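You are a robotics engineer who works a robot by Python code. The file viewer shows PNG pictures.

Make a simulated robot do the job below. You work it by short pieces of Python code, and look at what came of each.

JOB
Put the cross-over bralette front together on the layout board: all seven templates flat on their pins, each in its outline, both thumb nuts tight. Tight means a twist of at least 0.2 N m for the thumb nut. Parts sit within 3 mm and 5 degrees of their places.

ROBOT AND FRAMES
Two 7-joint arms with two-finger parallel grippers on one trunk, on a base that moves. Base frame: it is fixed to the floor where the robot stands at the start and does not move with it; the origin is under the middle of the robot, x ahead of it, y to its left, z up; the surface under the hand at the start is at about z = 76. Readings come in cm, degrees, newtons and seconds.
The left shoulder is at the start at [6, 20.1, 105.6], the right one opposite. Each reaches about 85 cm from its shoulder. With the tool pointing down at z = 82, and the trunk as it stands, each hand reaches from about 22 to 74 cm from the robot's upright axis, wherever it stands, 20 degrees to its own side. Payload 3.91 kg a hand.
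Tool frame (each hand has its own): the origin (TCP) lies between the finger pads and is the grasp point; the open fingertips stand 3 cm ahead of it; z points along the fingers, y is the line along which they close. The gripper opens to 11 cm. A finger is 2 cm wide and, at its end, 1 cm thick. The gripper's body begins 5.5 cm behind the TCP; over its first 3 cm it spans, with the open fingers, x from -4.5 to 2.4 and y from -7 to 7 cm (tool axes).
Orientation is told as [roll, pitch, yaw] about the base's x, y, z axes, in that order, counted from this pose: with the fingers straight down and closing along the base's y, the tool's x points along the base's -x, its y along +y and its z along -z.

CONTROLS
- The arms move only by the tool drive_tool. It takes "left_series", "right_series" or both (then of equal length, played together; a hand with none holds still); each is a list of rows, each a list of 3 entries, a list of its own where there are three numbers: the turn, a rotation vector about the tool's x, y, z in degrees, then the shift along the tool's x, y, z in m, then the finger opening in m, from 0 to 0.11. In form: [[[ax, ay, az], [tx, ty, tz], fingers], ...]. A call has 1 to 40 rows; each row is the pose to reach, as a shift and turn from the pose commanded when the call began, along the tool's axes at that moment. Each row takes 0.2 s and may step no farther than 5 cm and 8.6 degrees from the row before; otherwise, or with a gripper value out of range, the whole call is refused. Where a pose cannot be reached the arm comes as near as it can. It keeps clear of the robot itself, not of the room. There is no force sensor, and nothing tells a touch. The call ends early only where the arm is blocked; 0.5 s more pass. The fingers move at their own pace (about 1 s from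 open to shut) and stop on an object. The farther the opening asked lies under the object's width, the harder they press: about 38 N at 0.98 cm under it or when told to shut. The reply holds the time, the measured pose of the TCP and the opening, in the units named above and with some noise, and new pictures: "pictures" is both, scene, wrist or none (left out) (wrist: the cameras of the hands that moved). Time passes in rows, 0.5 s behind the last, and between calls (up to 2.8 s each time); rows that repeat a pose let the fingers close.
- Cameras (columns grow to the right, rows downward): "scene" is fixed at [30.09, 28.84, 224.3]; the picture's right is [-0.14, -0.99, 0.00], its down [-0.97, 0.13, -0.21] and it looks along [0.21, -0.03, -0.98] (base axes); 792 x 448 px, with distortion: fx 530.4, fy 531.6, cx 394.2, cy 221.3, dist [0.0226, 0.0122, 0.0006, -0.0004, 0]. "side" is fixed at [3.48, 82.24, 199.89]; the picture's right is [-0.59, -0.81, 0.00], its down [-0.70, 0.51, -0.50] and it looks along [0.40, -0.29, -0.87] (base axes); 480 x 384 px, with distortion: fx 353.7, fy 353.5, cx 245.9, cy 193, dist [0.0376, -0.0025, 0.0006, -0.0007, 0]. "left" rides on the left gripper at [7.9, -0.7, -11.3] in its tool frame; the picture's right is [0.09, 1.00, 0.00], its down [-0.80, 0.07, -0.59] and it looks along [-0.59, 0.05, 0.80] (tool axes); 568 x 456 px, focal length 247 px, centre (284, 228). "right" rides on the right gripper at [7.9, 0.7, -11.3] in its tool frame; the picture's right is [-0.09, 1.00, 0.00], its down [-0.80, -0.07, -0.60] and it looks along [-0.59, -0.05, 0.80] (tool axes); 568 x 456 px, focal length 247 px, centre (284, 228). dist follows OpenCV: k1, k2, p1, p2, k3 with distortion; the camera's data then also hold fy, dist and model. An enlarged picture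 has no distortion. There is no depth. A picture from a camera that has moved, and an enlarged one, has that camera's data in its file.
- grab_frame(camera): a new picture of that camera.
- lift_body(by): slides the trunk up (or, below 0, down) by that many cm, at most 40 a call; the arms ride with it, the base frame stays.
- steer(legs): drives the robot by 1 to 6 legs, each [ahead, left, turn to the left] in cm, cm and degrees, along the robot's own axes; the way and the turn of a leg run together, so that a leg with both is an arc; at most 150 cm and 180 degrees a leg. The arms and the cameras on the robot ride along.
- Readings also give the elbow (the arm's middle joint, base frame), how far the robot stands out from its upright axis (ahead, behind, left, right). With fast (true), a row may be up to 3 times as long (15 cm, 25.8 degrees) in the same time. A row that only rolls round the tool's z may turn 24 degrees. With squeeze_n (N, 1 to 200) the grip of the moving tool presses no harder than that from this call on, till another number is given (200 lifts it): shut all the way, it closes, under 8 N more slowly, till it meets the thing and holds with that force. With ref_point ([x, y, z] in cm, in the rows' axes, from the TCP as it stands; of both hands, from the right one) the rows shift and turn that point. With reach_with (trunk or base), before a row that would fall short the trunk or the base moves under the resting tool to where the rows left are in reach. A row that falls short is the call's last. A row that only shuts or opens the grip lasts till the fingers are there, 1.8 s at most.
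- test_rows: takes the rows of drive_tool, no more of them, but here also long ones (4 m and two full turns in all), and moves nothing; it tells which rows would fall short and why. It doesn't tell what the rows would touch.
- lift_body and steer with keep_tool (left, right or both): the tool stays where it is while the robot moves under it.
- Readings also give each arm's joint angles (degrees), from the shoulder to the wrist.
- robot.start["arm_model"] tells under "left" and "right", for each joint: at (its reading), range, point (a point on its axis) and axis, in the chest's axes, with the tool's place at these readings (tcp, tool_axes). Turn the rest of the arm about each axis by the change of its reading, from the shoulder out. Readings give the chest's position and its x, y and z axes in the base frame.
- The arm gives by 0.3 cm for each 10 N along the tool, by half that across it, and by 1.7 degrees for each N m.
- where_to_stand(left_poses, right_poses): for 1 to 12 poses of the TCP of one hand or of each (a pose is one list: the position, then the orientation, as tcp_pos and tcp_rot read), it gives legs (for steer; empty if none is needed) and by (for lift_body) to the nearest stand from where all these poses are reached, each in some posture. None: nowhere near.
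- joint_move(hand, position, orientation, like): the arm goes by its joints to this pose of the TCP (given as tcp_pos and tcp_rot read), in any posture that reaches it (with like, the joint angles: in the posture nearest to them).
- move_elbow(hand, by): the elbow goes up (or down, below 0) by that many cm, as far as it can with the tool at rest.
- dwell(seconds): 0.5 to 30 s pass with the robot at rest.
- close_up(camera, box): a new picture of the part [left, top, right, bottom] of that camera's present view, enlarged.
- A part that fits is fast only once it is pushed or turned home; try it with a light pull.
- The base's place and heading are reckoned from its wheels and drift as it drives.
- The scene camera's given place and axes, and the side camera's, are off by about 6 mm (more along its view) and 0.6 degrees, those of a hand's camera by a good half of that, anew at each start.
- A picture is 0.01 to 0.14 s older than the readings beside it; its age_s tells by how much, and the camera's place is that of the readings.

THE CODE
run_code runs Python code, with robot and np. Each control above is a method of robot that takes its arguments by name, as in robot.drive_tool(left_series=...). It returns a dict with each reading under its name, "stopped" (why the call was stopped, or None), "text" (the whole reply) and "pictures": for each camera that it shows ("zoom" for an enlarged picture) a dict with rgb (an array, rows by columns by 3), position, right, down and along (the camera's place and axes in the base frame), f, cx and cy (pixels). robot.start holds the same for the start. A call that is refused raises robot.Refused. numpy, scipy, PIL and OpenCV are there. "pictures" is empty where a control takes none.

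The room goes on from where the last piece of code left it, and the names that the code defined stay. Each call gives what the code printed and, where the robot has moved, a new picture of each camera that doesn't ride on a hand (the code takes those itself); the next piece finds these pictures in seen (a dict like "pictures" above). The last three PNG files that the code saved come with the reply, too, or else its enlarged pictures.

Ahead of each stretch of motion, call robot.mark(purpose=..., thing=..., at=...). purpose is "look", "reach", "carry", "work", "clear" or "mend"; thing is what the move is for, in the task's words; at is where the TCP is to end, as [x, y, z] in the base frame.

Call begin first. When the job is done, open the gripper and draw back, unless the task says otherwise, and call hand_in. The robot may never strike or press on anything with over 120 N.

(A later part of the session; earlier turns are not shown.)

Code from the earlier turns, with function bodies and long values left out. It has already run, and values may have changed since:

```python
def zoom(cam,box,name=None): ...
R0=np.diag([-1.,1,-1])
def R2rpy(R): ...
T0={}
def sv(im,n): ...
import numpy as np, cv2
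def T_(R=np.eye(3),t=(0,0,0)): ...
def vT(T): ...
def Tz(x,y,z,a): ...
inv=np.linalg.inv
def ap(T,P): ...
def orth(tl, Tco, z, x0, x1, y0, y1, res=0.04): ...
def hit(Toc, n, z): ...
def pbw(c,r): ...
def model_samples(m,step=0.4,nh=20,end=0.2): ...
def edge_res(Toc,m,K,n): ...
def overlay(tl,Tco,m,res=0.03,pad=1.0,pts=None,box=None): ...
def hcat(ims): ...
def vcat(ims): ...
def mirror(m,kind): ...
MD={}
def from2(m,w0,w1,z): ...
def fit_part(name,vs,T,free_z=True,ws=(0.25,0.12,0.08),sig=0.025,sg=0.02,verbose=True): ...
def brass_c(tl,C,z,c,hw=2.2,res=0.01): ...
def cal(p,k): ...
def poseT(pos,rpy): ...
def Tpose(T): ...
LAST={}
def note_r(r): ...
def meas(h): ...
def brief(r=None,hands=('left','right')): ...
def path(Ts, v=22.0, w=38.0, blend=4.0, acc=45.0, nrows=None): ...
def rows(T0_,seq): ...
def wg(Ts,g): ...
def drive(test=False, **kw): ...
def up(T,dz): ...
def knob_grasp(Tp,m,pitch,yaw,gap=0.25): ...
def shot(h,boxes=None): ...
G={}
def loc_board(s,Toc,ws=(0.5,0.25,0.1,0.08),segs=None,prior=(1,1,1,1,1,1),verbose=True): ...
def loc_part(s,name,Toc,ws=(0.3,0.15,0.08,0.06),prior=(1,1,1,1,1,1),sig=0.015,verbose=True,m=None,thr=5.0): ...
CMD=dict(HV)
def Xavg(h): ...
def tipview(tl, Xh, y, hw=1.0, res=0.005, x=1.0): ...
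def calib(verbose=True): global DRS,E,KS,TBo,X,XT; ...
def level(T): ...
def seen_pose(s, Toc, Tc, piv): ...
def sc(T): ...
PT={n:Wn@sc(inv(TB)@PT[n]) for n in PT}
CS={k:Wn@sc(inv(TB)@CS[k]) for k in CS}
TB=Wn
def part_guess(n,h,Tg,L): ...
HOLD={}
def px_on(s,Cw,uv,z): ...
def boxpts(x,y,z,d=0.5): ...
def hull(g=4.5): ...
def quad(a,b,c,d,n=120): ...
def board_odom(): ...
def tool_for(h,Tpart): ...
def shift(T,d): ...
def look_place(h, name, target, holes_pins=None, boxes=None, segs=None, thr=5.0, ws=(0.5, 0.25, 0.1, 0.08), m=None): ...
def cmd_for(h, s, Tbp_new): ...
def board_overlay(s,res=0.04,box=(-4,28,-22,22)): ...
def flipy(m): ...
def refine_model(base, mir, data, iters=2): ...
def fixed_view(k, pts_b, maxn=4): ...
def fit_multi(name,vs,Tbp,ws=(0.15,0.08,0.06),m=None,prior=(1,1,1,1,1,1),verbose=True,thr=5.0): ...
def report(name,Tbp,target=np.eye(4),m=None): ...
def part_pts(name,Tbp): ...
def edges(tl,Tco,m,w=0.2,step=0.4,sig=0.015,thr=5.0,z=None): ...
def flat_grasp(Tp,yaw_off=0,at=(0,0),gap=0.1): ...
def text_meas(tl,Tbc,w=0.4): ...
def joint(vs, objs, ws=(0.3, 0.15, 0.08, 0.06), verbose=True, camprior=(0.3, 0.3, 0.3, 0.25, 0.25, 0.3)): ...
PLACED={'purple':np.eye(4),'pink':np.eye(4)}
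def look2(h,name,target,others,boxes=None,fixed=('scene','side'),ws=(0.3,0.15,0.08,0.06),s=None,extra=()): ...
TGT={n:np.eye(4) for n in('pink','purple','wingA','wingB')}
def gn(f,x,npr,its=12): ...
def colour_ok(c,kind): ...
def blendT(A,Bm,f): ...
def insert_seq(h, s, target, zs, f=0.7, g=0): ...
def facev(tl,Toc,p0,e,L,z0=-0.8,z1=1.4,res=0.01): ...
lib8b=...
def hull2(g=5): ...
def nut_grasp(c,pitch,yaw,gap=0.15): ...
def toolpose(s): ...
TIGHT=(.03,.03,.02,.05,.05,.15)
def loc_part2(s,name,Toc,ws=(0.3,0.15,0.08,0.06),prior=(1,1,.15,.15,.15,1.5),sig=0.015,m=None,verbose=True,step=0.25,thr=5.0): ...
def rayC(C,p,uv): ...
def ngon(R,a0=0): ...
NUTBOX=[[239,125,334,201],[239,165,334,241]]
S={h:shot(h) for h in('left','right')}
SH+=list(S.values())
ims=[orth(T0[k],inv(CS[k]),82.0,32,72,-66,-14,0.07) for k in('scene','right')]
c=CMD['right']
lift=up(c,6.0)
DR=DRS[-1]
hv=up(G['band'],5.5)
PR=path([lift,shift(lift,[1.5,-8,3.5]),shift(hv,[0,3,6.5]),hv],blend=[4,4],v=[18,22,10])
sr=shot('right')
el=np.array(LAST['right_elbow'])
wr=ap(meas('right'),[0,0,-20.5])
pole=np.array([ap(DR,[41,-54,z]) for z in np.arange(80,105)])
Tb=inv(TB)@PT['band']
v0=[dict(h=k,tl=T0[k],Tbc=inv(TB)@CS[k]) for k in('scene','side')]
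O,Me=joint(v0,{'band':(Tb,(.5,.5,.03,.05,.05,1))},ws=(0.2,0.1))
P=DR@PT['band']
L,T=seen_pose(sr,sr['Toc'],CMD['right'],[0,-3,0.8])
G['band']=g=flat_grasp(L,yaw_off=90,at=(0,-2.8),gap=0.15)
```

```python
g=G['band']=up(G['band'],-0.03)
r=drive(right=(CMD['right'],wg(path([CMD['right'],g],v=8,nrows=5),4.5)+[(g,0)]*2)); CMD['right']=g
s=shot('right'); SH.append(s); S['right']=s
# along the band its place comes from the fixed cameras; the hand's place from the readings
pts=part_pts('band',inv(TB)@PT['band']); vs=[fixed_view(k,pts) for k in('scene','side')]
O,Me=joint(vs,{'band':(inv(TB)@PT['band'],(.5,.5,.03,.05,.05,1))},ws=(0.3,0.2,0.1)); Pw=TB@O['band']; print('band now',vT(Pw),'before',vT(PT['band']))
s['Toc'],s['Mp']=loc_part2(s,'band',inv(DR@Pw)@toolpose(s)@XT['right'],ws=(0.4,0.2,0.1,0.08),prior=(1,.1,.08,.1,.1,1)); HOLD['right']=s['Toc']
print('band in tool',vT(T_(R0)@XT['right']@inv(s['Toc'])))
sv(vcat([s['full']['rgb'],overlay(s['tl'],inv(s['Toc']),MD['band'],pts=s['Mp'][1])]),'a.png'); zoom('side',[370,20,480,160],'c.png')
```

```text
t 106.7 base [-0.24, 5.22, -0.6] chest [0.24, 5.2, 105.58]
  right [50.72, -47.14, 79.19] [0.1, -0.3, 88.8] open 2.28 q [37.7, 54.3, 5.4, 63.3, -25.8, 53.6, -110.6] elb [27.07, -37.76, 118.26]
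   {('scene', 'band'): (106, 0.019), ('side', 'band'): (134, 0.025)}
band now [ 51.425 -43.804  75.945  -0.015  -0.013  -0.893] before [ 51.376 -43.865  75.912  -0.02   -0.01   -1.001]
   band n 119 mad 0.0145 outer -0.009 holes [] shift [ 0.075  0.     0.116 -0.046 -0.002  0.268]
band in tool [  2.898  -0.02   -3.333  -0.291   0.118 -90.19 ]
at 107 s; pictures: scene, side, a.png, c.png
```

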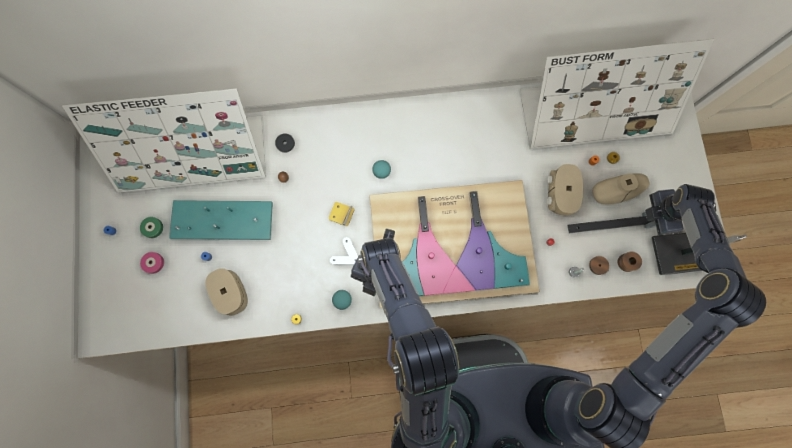

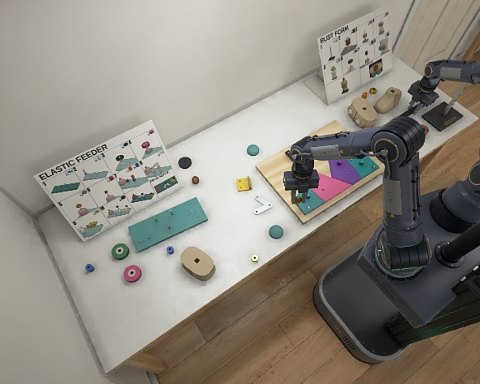

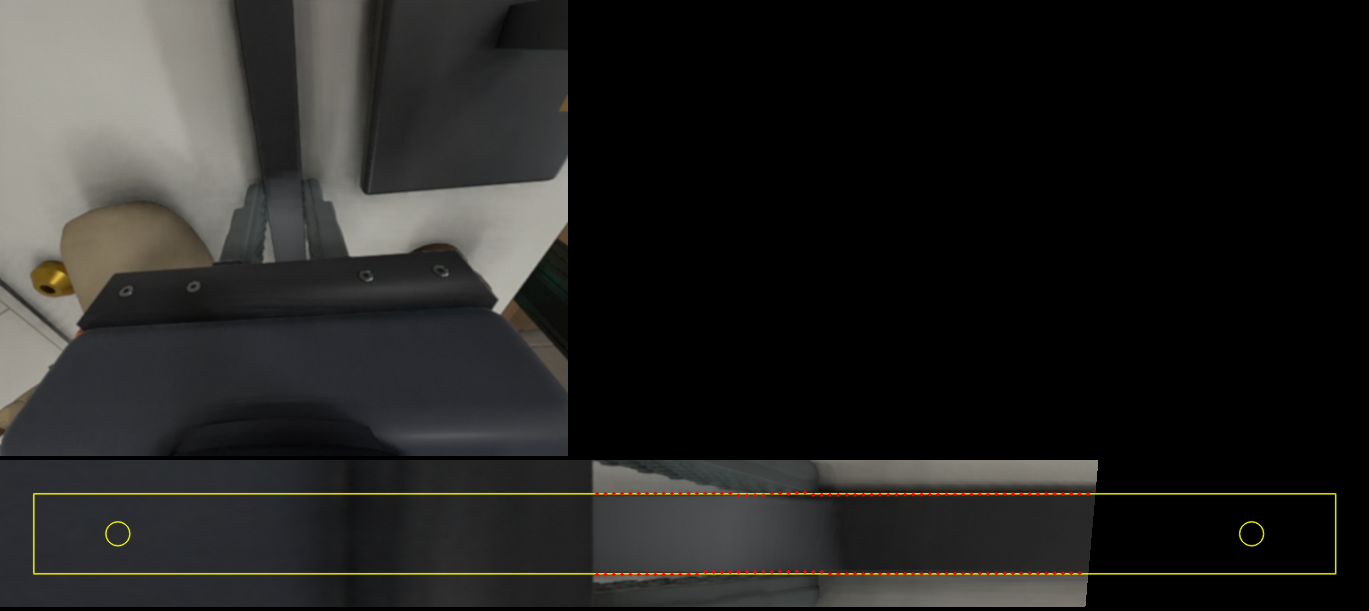

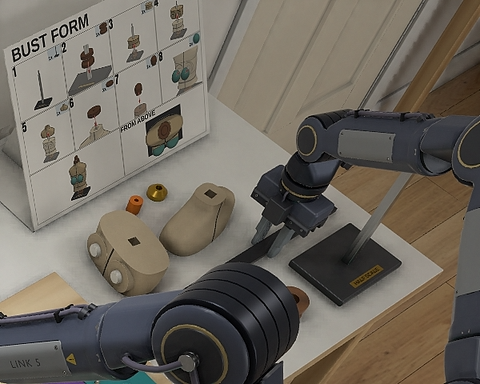

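```python
H=XT['right']@inv(HOLD['right']); Hn=T_(R0)@Tz(2.9,-0.02,-3.22,-90.1); HOLD['right']=inv(Hn)@XT['right']
B=board_odom(); c=CMD['right']; hv=tool_for('right',B@Tz(0.015,0,3.3,0)); print(Tpose(hv))
PR=path([c,up(c,8.5),shift(hv,[7,-28,3.6]),shift(hv,[0.3,-2,2.8]),hv],blend=[4,8,2.5],v=[12,20,20,8],acc=35)
robot.mark(purpose='carry',thing='underband template',at=[float(x) for x in tool_for('right',B@TGT['band'])[:3,3]])
r=drive(right=(c,wg(PR,0))); CMD['right']=hv
sr=shot('right'); sl=shot('left',[[x,y,x+95,y+76] for y in(10,75) for x in(290,370,450)]); SH+=[sr,sl]; S['right']=sr; S['left']=sl
sv(hcat([sl['full']['rgb'],sr['full']['rgb']]),'a.png')
Tb=inv(B)@toolpose(sr)@XT['right']@inv(HOLD['right'])
vf=[fixed_view(k,part_pts('band',Tb)) for k in('scene','side')]
sv(vcat([overlay(v['tl'],inv(v['Tbc'])@Tb,MD['band'],pad=2) for v in vf]),'b.png')
```

```text
[38.932  6.062 84.563  0.     0.    88.214]
t 111.8 base [-0.24, 5.22, -0.6] chest [0.23, 5.23, 105.55]
  right [38.87, 6.21, 84.75] [0.0, -0.1, 88.2] open 2.28 q [-28.5, 51.5, 4.0, 106.0, -33.8, 38.2, -28.1] elb [28.97, -10.58, 129.85]
at 112 s; pictures: scene, side, a.png, b.png
```

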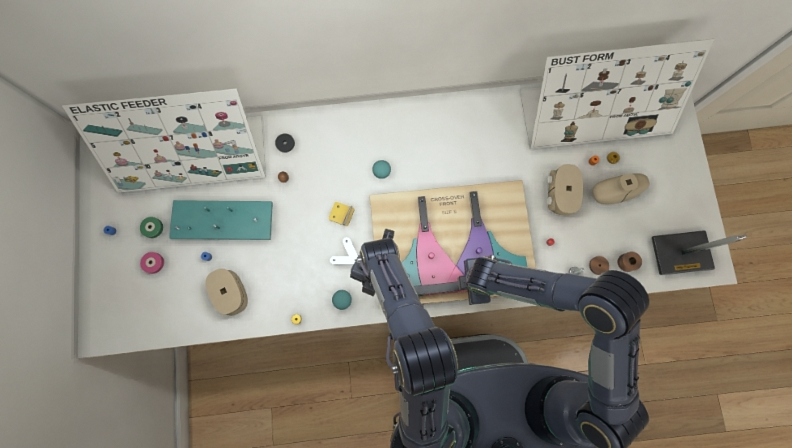

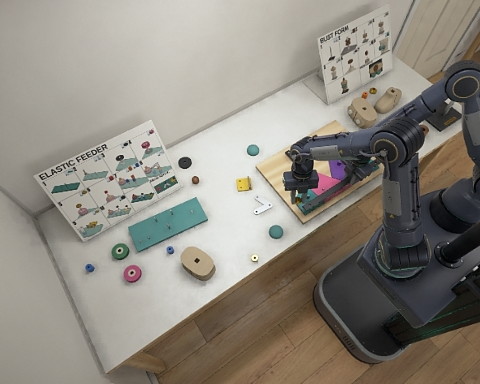

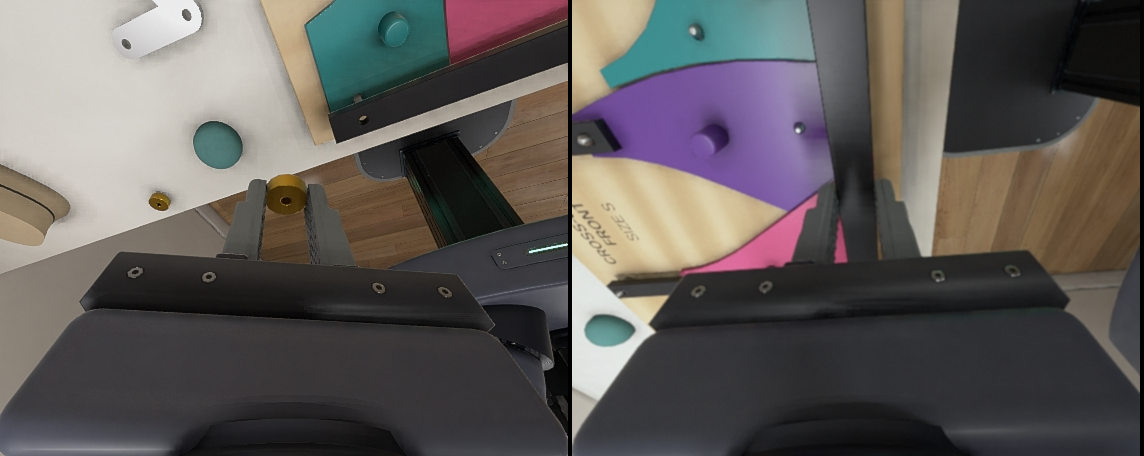

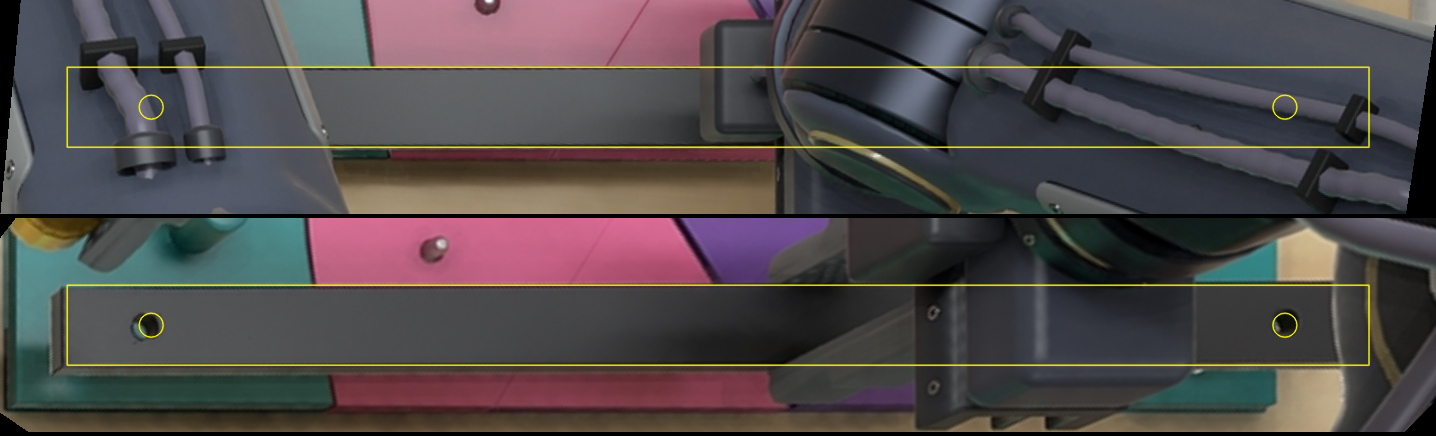

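```python
lib8c=lib8b.replace("if len(M[0])>=8: Me[i,n]=M","if len(M[0]) and n in v.get('valid',{}):\n                    ok=v['valid'][n](hit(inv(O[n])@C[i],M[1],MD[n]['t']),M[0]); M=(M[0][ok],M[1][ok])\n                if len(M[0])>=8: Me[i,n]=M").replace("for j,i in enumerate(free): x[6*j","for j,i in enumerate(free): x[6*j").replace("fx=[v['h'] in('scene','side') for v in vs]; free=[i for i,q in enumerate(fx) if not q]","fx=[v['h'] in('scene','side') for v in vs]; free=[i for i,q in enumerate(fx) if not q and not vs[i].get('lock')]")
exec(lib8c); open('lib8.py','w').write(lib8c)
# left camera, from its unobstructed picture at this same pose
sl0=[x for x in SH if x['h']=='left' and abs(x['time']-94.7)<0.3][0]
sl0['Tbc']=sl0['Tbc0']=inv(B)@toolpose(sl0)@XT['left']
O,Me=joint([sl0],{n:(PLACED[n],TIGHT) for n in('pink','wingA')},ws=(0.4,0.2,0.1,0.08),camprior=(.15,.15,.15,.08,.08,.1))
im=orth(sl0['tl'],inv(sl0['Tbc']),2.3,-1,1,16,18,0.005).copy(); cv2.circle(im,(int((18-17.006)/0.005),int((1-0.015)/0.005)),42,(255,0,0),1)
im2=orth(sl['tl'],inv(sl0['Tbc']),0.6,-1,11,9,21,0.03); im3=orth(sl0['tl'],inv(sl0['Tbc']),0.6,-1,11,9,21,0.03)
sv(hcat([im,im3,np.abs(im2.astype(int)-im3).clip(0,255).astype(np.uint8)]),'a.png')
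def band_views(sr,sl,vf):
    sr['valid']={'band':lambda q,K:(q[:,1]<-5.0)}
    vf[0]['valid']={'band':lambda q,K:(q[:,1]>1.2)&(q[:,1]<11)}
    vf[1]['valid']={'band':lambda q,K:(q[:,1]>0)|((q[:,1]<-14.8)&(q[:,1]>-18))}
    for v in vf: v['ignore']=('purple','pink','wingA','wingB','strap1','strap2')
    sr['ignore']=('wingA',); sl['ignore']=('purple','wingB','strap1','strap2')
    sl['Tbc']=sl['Tbc0']=sl0['Tbc'].copy(); sl['lock']=True
    sr['Tbc']=sr['Tbc0']=inv(board_odom())@toolpose(sr)@XT['right']
    return [sr,sl]+vf
def band_fit(sr,sl,vf,T=None):
    vs=band_views(sr,sl,vf); T=sr['Tbc']@inv(HOLD['right']) if T is None else T
    O,Me=joint(vs,{'band':(T,(.5,.5,.5,.6,.2,1.0)),**{n:(PLACED[n],TIGHT) for n in('purple','strap1','strap2')}},ws=(0.35,0.2,0.1,0.08))
    sr['name']='band'; sr['Tbp']=O['band']; sr['Toc']=inv(O['band'])@sr['Tbc']; print('   in tool',vT(T_(R0)@XT['right']@inv(sr['Toc']))); HOLD['right']=sr['Toc']
    report('band',O['band'],TGT['band'])
    for (i,n),M in Me.items():
        if n=='band': e=edge_res(inv(O[n])@vs[i]['Tbc'],MD[n],*M); print('   ',vs[i]['h'],{int(k):float(np.median(e[M[0]==k]).round(3)) for k in np.unique(M[0])})
    sv(vcat([overlay(v['tl'],inv(v['Tbc'])@O['band'],MD['band'],pts=Me[i,'band'][1] if (i,'band') in Me else None) for i,v in enumerate(vs)]),'b.png')
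    sv(hcat([overlay(v['tl'],inv(v['Tbc'])@O['band'],MD['band'],res=0.008,box=(-1.6,1.6,b-1.6,b+1.6)) for v,b in((vs[1],17),(vs[3],17),(vs[3],-17))]),'c.png')
    return O
O=band_fit(sr,sl,vf)
```

```text
{('left', 'pink'): (40, 0.003), ('left', 'wingA'): (94, 0.005)}
   cam left [ 0.307 -0.228  0.163  0.015  0.029  0.005]
   {('right', 'text'): (14, 0.005), ('right', 'band'): (47, 0.004), ('right', 'purple'): (84, 0.006), ('right', 'strap1'): (32, 0.011), ('right', 'strap2'): (44, 0.039), ('left', 'band'): (123, 0.005), ('scene', 'band'): (33, 0.001), ('side', 'band'): (198, 0.021)}
   cam right [-0.069 -0.083  0.037  0.048  0.067 -0.004]
   in tool [  3.025   0.     -3.075  -0.311   0.069 -90.   ]
band rel [ 0.033  0.069  2.926 -0.18  -0.105  0.152] holes off [[-0.012, 0.069, 2.873], [0.078, 0.069, 2.98]]
    right {0: -0.003, 2: -0.007}
    left {-1: 0.008, 0: -0.075, 2: -0.003, 3: -0.069}
    scene {0: 0.001}
    side {-2: 0.0, -1: -0.004, 0: -0.005, 2: -0.054, 3: 0.015}
at 112 s; pictures: a.png, b.png, c.png
```

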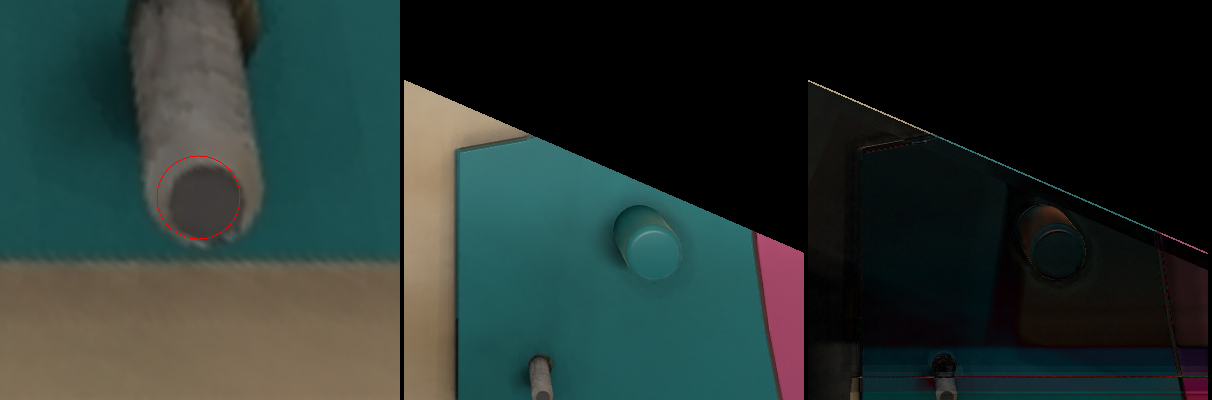

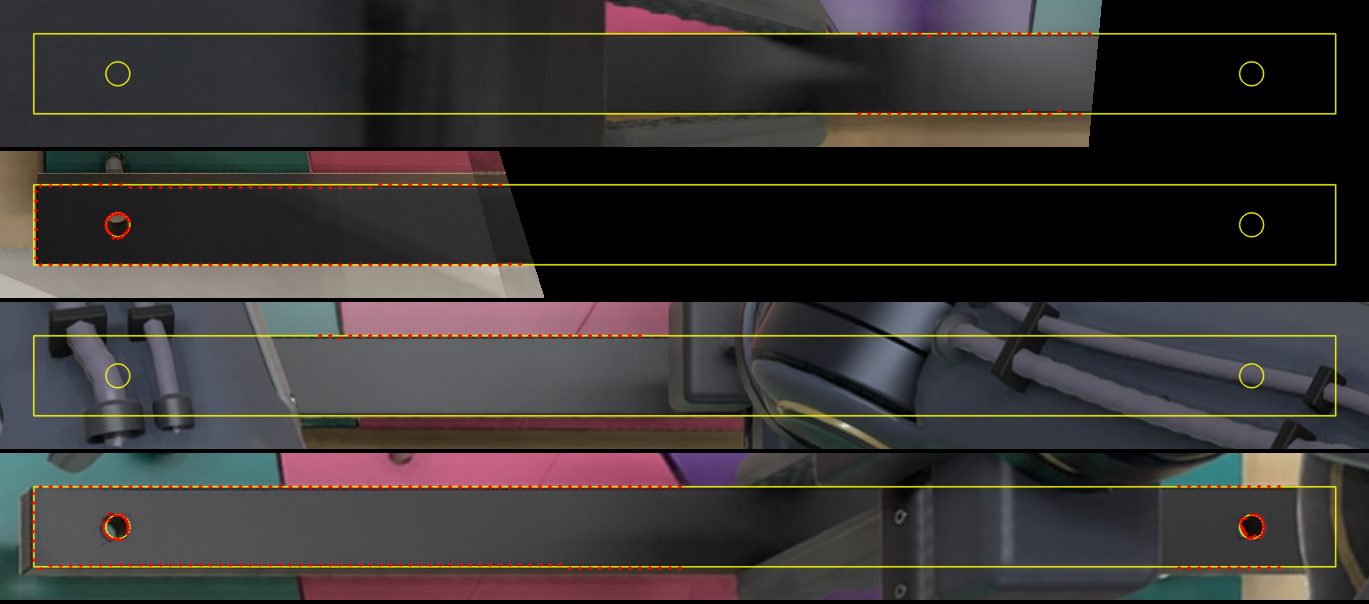

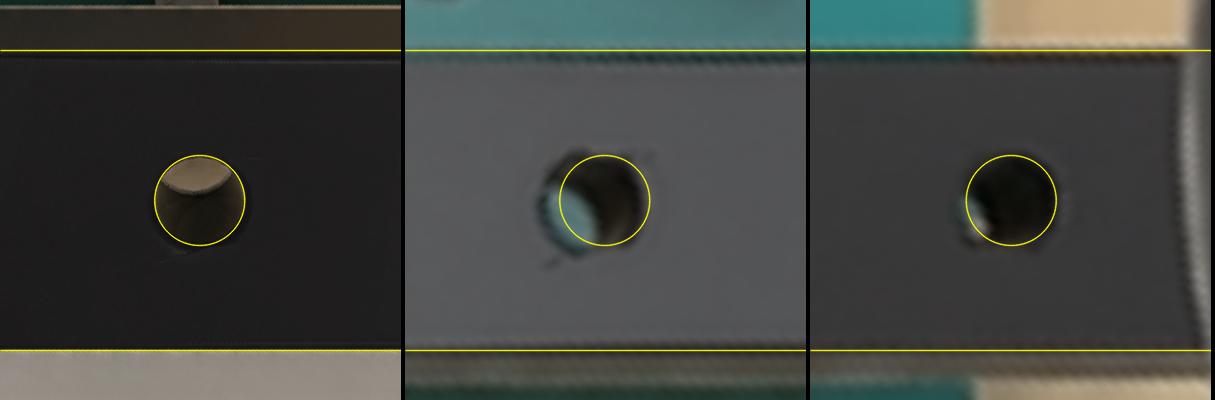

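```python
T=sr['Tbp']; Tn=Tz(-0.035,-0.09,2.55-T[2,3],0)@T@Tz(0,0,0,-0.12)
tg=cmd_for('right',sr,Tn)
r=drive(right=(CMD['right'],wg(path([CMD['right'],tg],v=2,nrows=3),0))); CMD['right']=tg
def band_look():
    sr=shot('right'); sl=shot('left',[[x,y,x+95,y+76] for y in(10,75) for x in(290,370,450)]); SH.extend([sr,sl]); S['right']=sr; S['left']=sl
    Tb=inv(board_odom())@toolpose(sr)@XT['right']@inv(HOLD['right'])
    vf=[fixed_view(k,part_pts('band',Tb)) for k in('scene','side')]
    O=band_fit(sr,sl,vf); return sr,sl,vf,O
sr,sl,vf,O=band_look()
```

```text
t 112.7 base [-0.24, 5.22, -0.6] chest [0.23, 5.23, 105.55]
  right [38.91, 6.11, 83.65] [0.1, -0.1, 88.3] open 2.28 q [-28.5, 52.9, 3.4, 106.0, -34.4, 36.8, -27.7] elb [29.47, -10.33, 128.89]
   {('right', 'text'): (8, 0.004), ('right', 'band'): (47, 0.009), ('right', 'purple'): (82, 0.007), ('right', 'strap1'): (18, 0.01), ('right', 'strap2'): (29, 0.027), ('left', 'band'): (127, 0.005), ('scene', 'band'): (33, 0.009), ('side', 'band'): (198, 0.018)}
   cam right [ 0.002 -0.056  0.095  0.29  -0.198 -0.108]
   in tool [  2.992   0.029  -2.943  -0.028   0.001 -89.984]
band rel [ 0.032 -0.01   1.904 -0.233 -0.231  0.193] holes off [[-0.025, -0.011, 1.835], [0.089, -0.01, 1.973]]
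    right {0: 0.009, 2: 0.006}
    left {-1: 0.006, 0: -0.07, 2: -0.003, 3: -0.045}
    scene {0: -0.009}
    side {-2: -0.001, -1: -0.002, 0: -0.006, 2: -0.053, 3: -0.001}
at 113 s; pictures: scene, side, b.png, c.png
```

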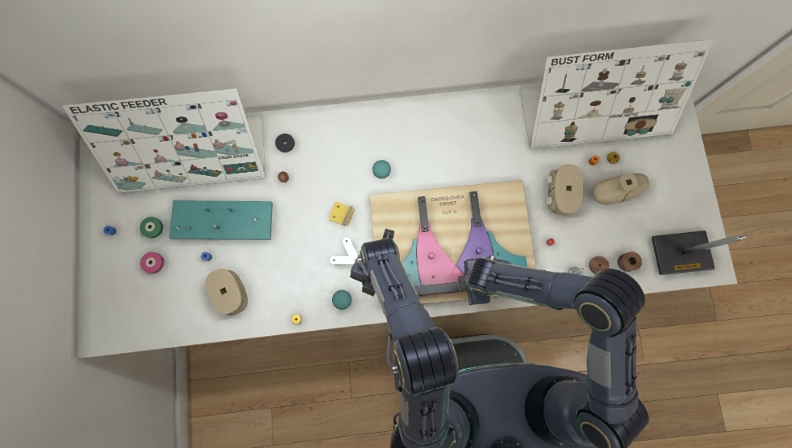

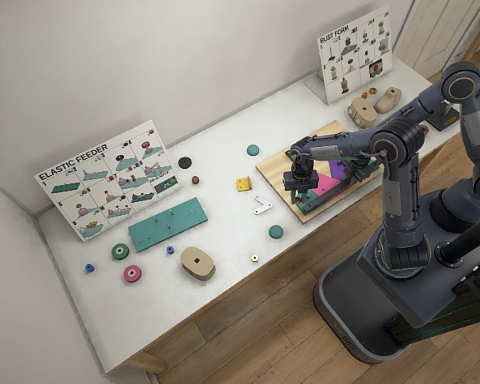

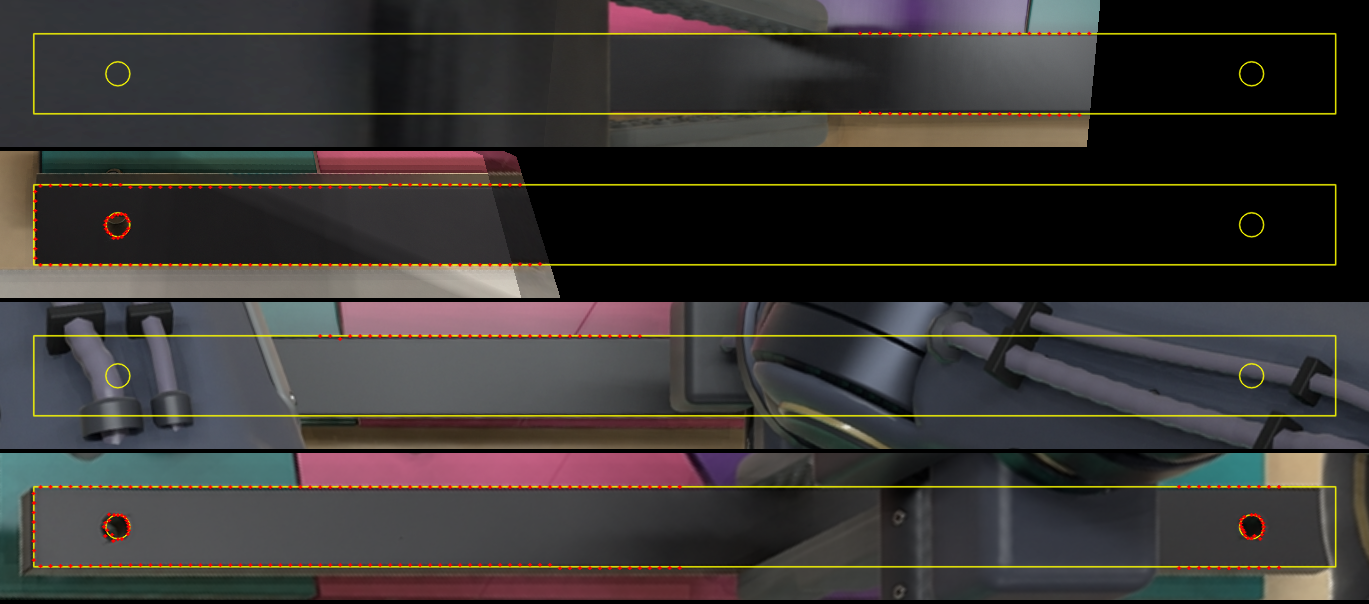

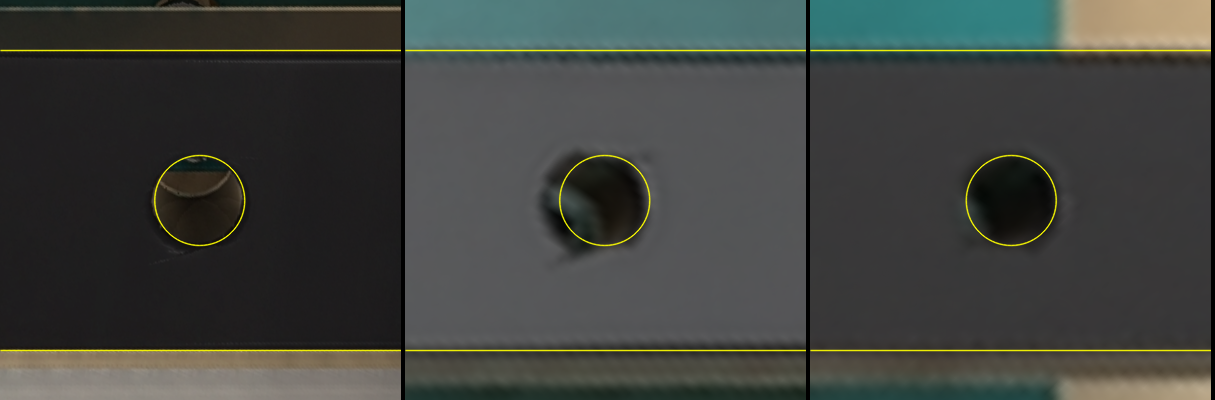

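```python
T=sr['Tbp']; T1=Tz(-0.025,0,0,0)@T@Tz(0,0,0,-0.1)
seq=[(cmd_for('right',sr,Tz(0,0,z-T[2,3],0)@T1),0) for z in (2.35,2.1,1.8)]
r=drive(right=(CMD['right'],seq)); CMD['right']=seq[-1][0]
sr,sl,vf,O=band_look()
```

```text
t 113.6 base [-0.24, 5.22, -0.6] chest [0.23, 5.23, 105.55]
  right [38.84, 6.22, 82.95] [0.1, 0.0, 88.2] open 2.28 q [-28.6, 53.9, 3.0, 105.9, -34.7, 35.9, -27.3] elb [29.91, -9.83, 128.82]
   {('right', 'text'): (4, 0.023), ('right', 'band'): (47, 0.007), ('right', 'purple'): (76, 0.006), ('right', 'strap2'): (36, 0.04), ('left', 'band'): (129, 0.006), ('scene', 'band'): (33, 0.006), ('side', 'band'): (198, 0.018)}
   cam right [-0.088 -0.172  0.034 -0.105 -0.131 -0.071]
   in tool [  2.98    0.025  -3.03   -0.229   0.254 -89.957]
band rel [ 0.002  0.018  1.235 -0.157 -0.03   0.115] holes off [[-0.032, 0.018, 1.188], [0.037, 0.018, 1.281]]
    right {0: 0.004, 2: 0.002}
    left {-1: -0.009, 0: -0.075, 2: -0.005, 3: -0.025}
    scene {0: -0.006}
    side {-2: -0.008, -1: 0.023, 0: -0.004, 2: -0.051, 3: 0.011}
at 114 s; pictures: scene, side, b.png, c.png
```

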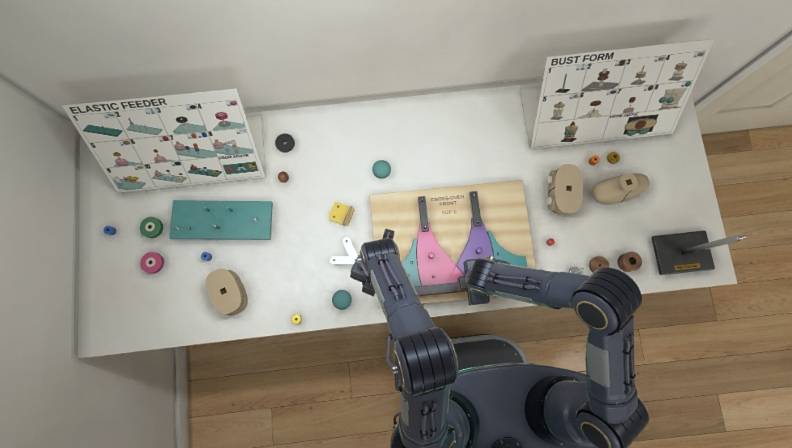

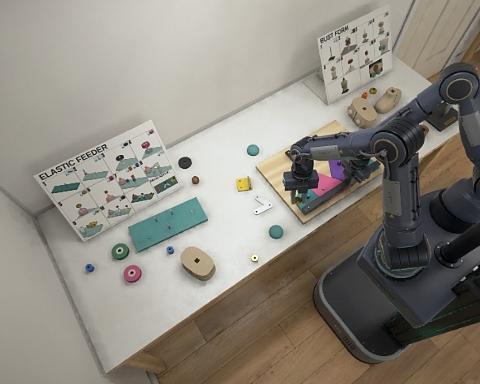

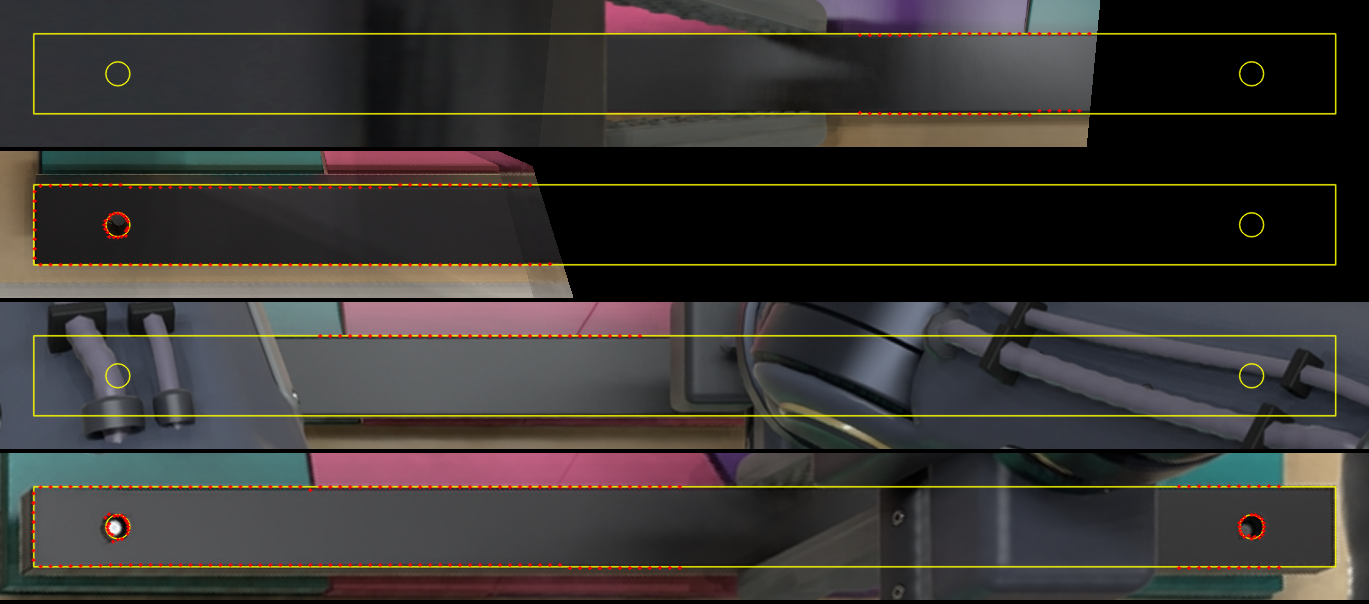

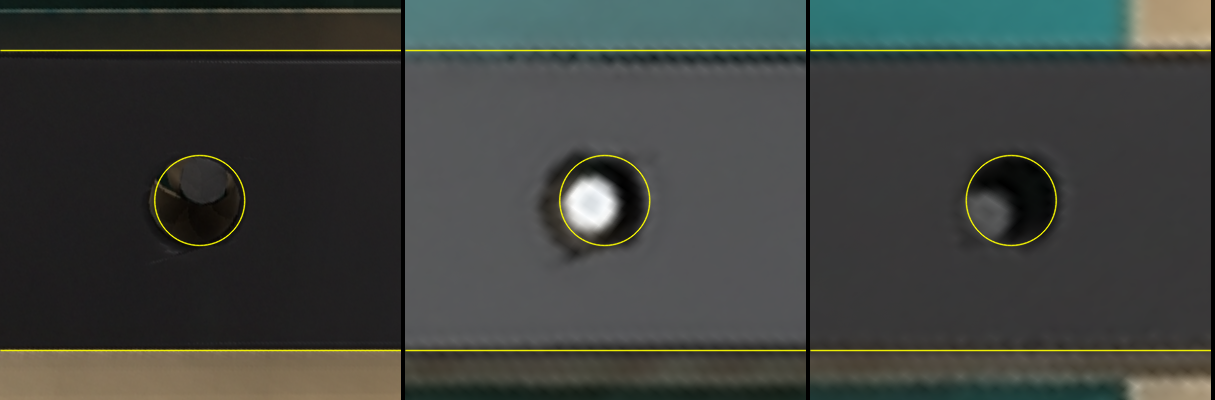

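```python
c=CMD['right']; T=sr['Tbp']; dz=T[2,3]-0.6
seq=[(up(c,-d),0) for d in (0.3,0.7,1.05,dz-0.02)]
r=drive(right=(c,seq)); CMD['right']=seq[-1][0]
sr,sl,vf,O=band_look(); sv(hcat([sl['full']['rgb'],sr['full']['rgb']]),'a.png')
```

```text
t 114.7 base [-0.24, 5.22, -0.6] chest [0.23, 5.22, 105.55]
  right [38.97, 6.17, 81.72] [0.0, -0.2, 88.2] open 2.28 q [-28.6, 55.6, 2.2, 105.7, -35.4, 34.2, -26.8] elb [30.33, -9.21, 127.93]
   {('right', 'text'): (2, 0.04), ('right', 'band'): (47, 0.019), ('right', 'purple'): (66, 0.006), ('right', 'strap2'): (40, 0.02), ('left', 'band'): (131, 0.009), ('scene', 'band'): (33, 0.021), ('side', 'band'): (192, 0.027)}
   cam right [ 0.029 -0.074  0.024  0.035 -0.214 -0.108]
   in tool [  2.967   0.105  -2.904  -0.006   0.329 -89.945]
band rel [ 0.045  0.001  0.085 -0.139 -0.021  0.147] holes off [[0.001, 0.001, 0.044], [0.089, 0.001, 0.127]]
    right {0: 0.011, 2: 0.026}
    left {-1: 0.022, 0: -0.074, 2: -0.004, 3: -0.007}
    scene {0: -0.021}
    side {-2: 0.004, -1: 0.05, 0: -0.01, 2: -0.044, 3: 0.029}
at 115 s; pictures: scene, side, b.png, c.png, a.png
```

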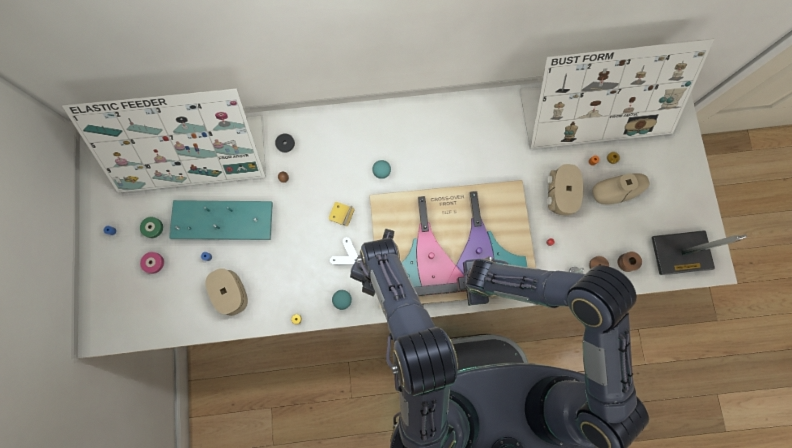

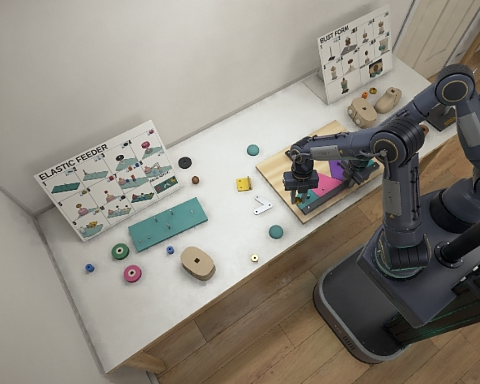

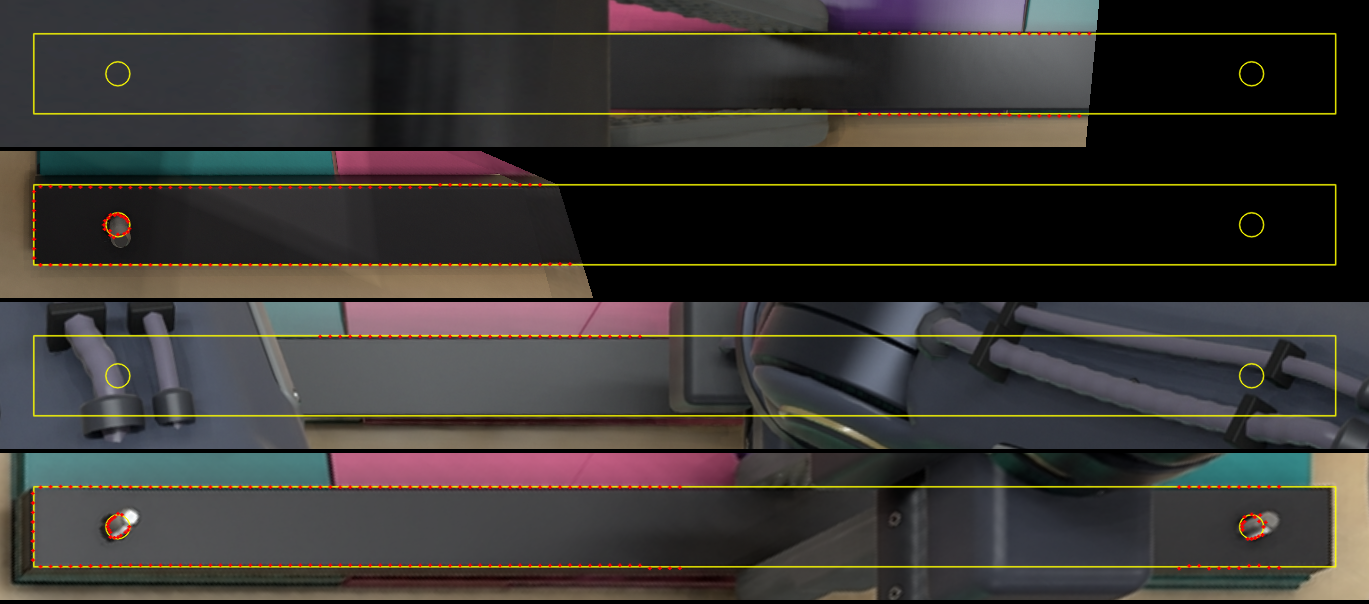

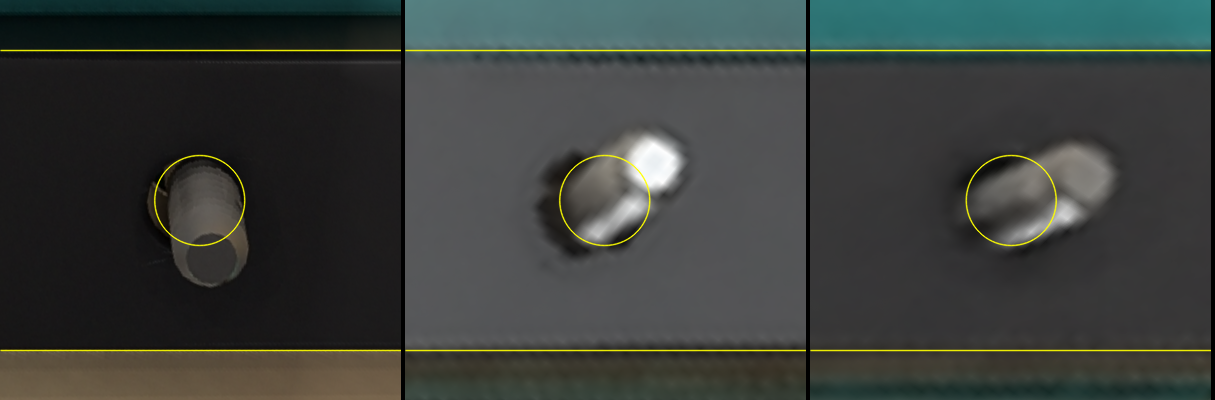

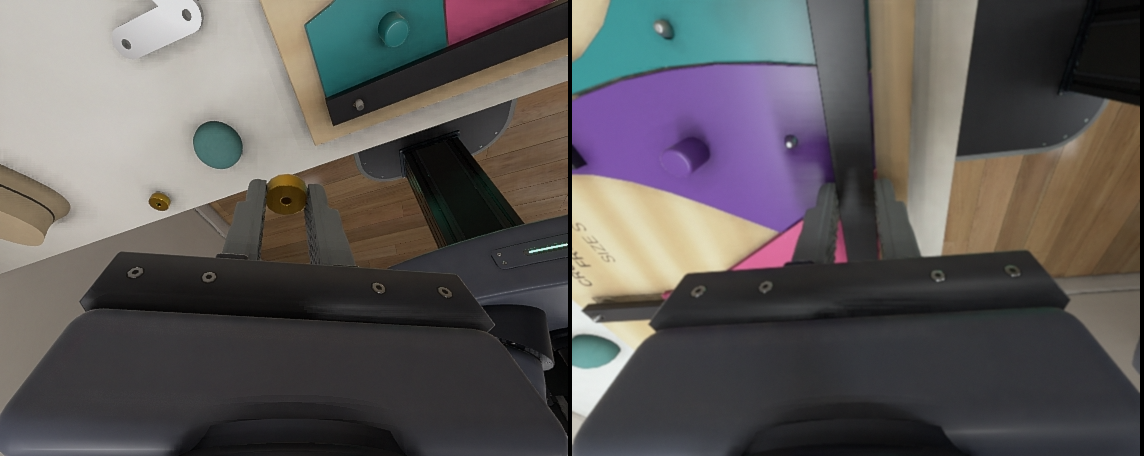

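```python
PLACED['band']=Tz(0.03,0.02,0.6,0.1)
c=CMD['right']; c1=up(c,-0.04); park=poseT([43,-28,93],[0,-30,88])
PR=path([c1,up(c1,8),park],blend=5,v=[14,20])
drive(test=True,right=(c,wg(PR,8)))
robot.mark(purpose='clear',thing='underband template',at=[43,-28,93])
r=drive(right=(c,[(c1,0),(c1,4.2)]+wg(PR[:4],4.2)+wg(PR[4:],9.0))); CMD['right']=park
# nut over the left stud
STUD={'L':np.array([0.015,17.006,0]),'R':np.array([0.015,-17.006,0])}
Bl=CMD['left']@XT['left']@inv(sl0['Tbc']); print('board in left cmd frame',vT(Bl))
stud_c=ap(Bl,STUD['L']); Bo=board_odom(); print(stud_c,ap(Bo,STUD['L']))
NH=XT['left']@inv(HOLD['left'])   # nut in tool
def nut_tool(p,yaw,NH):
    # tool pose with the nut upright, its bottom centre at p, and the tool heading yaw
    Rn=inv(NH)[:3,:3]; y0=R2rpy(Rn)[2]; return Tz(*p,yaw-y0)@inv(NH)
hv=nut_tool(stud_c+[0,0,3.2],150,NH); print(Tpose(hv))
for yaw0 in(150,):
    seq=[nut_tool(stud_c+[0,0,2.1],y,NH) for y in np.arange(150,-171,-40.)]
    drive(test=True,left=(CMD['left'],wg([hv]+seq,0)))
```

```text
13 rows: every row is in reach
t 119.2 base [-0.24, 5.22, -0.6] chest [0.18, 5.11, 105.57]
  right [42.87, -27.88, 93.1] [-0.3, -30.2, 88.1] open 9.07 q [44.9, 29.1, 23.1, 96.2, -1.6, 60.0, -112.1] elb [17.36, -36.2, 129.46]
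board in left cmd frame [39.141  9.263 78.313  0.026  0.008 -1.908]
[39.722 26.259 78.321] [39.602 25.957 78.043]
[ 40.255  25.966  84.787   0.002 -13.999 150.   ]
10 rows: left hand would fall short: row 7, 8, 9 (row 7: joint 7 at its end (1 is at the shoulder); short by 0.2 cm and 68.0 degrees; another posture of the arm reaches the last pose; with reach_with the robot looks for a place from which the rows are in reach)
at 119 s; pictures: scene, side
```

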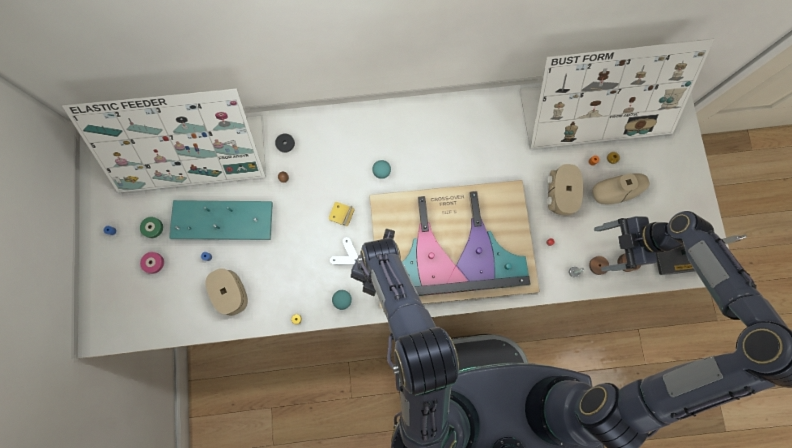

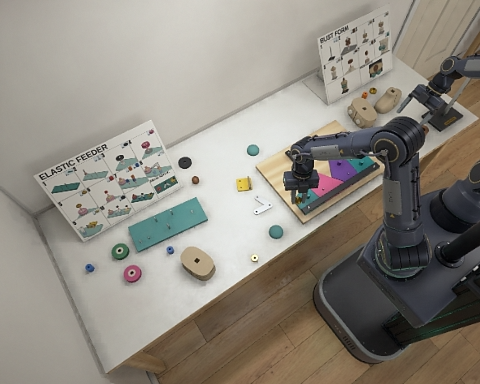

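```python
p=(stud_c+ap(Bo,STUD['L']))/2; hv=nut_tool(p+[0,0,3.2],165,NH); c=CMD['left']
robot.mark(purpose='carry',thing='thumb nut onto the left stud',at=[float(x) for x in nut_tool(p+[0,0,2.2],165,NH)[:3,3]])
r=drive(left=(c,wg(path([c,up(hv,2.5),hv],blend=2,v=[14,6]),0))); CMD['left']=hv
sl=shot('left',NUTBOX+[[x,y,x+190,y+152] for y in (0,125) for x in (20,189,358)]); SH.append(sl); S['left']=sl
sr=shot('right',[[x,y,x+95,y+76] for y in (95,150,200) for x in (100,170,240,300)]); SH.append(sr); S['right']=sr
sv(hcat([sl['full']['rgb'],sr['full']['rgb']]),'a.png')
pts=np.array([[-2,15,0],[2,19,0],[2,15,5],[-2,19,5.]]); vf=[fixed_view(k,pts) for k in('scene','side')]
sv(hcat([vf[0]['tl'][0]['rgb'],vf[1]['tl'][0]['rgb']]),'b.png')
sv(hcat([sl['tl'][1]['rgb'],sr['tl'][11]['rgb']]),'c.png')
```

```text
t 121.2 base [-0.24, 5.22, -0.6] chest [0.18, 5.09, 105.57]
  left [40.16, 25.79, 84.73] [-0.1, -14.0, 165.0] open 2.47 q [-31.5, 49.8, -42.8, 107.3, 10.5, 46.0, 156.7] elb [28.01, 19.81, 130.79]
at 121 s; pictures: scene, side, a.png, b.png, c.png
```

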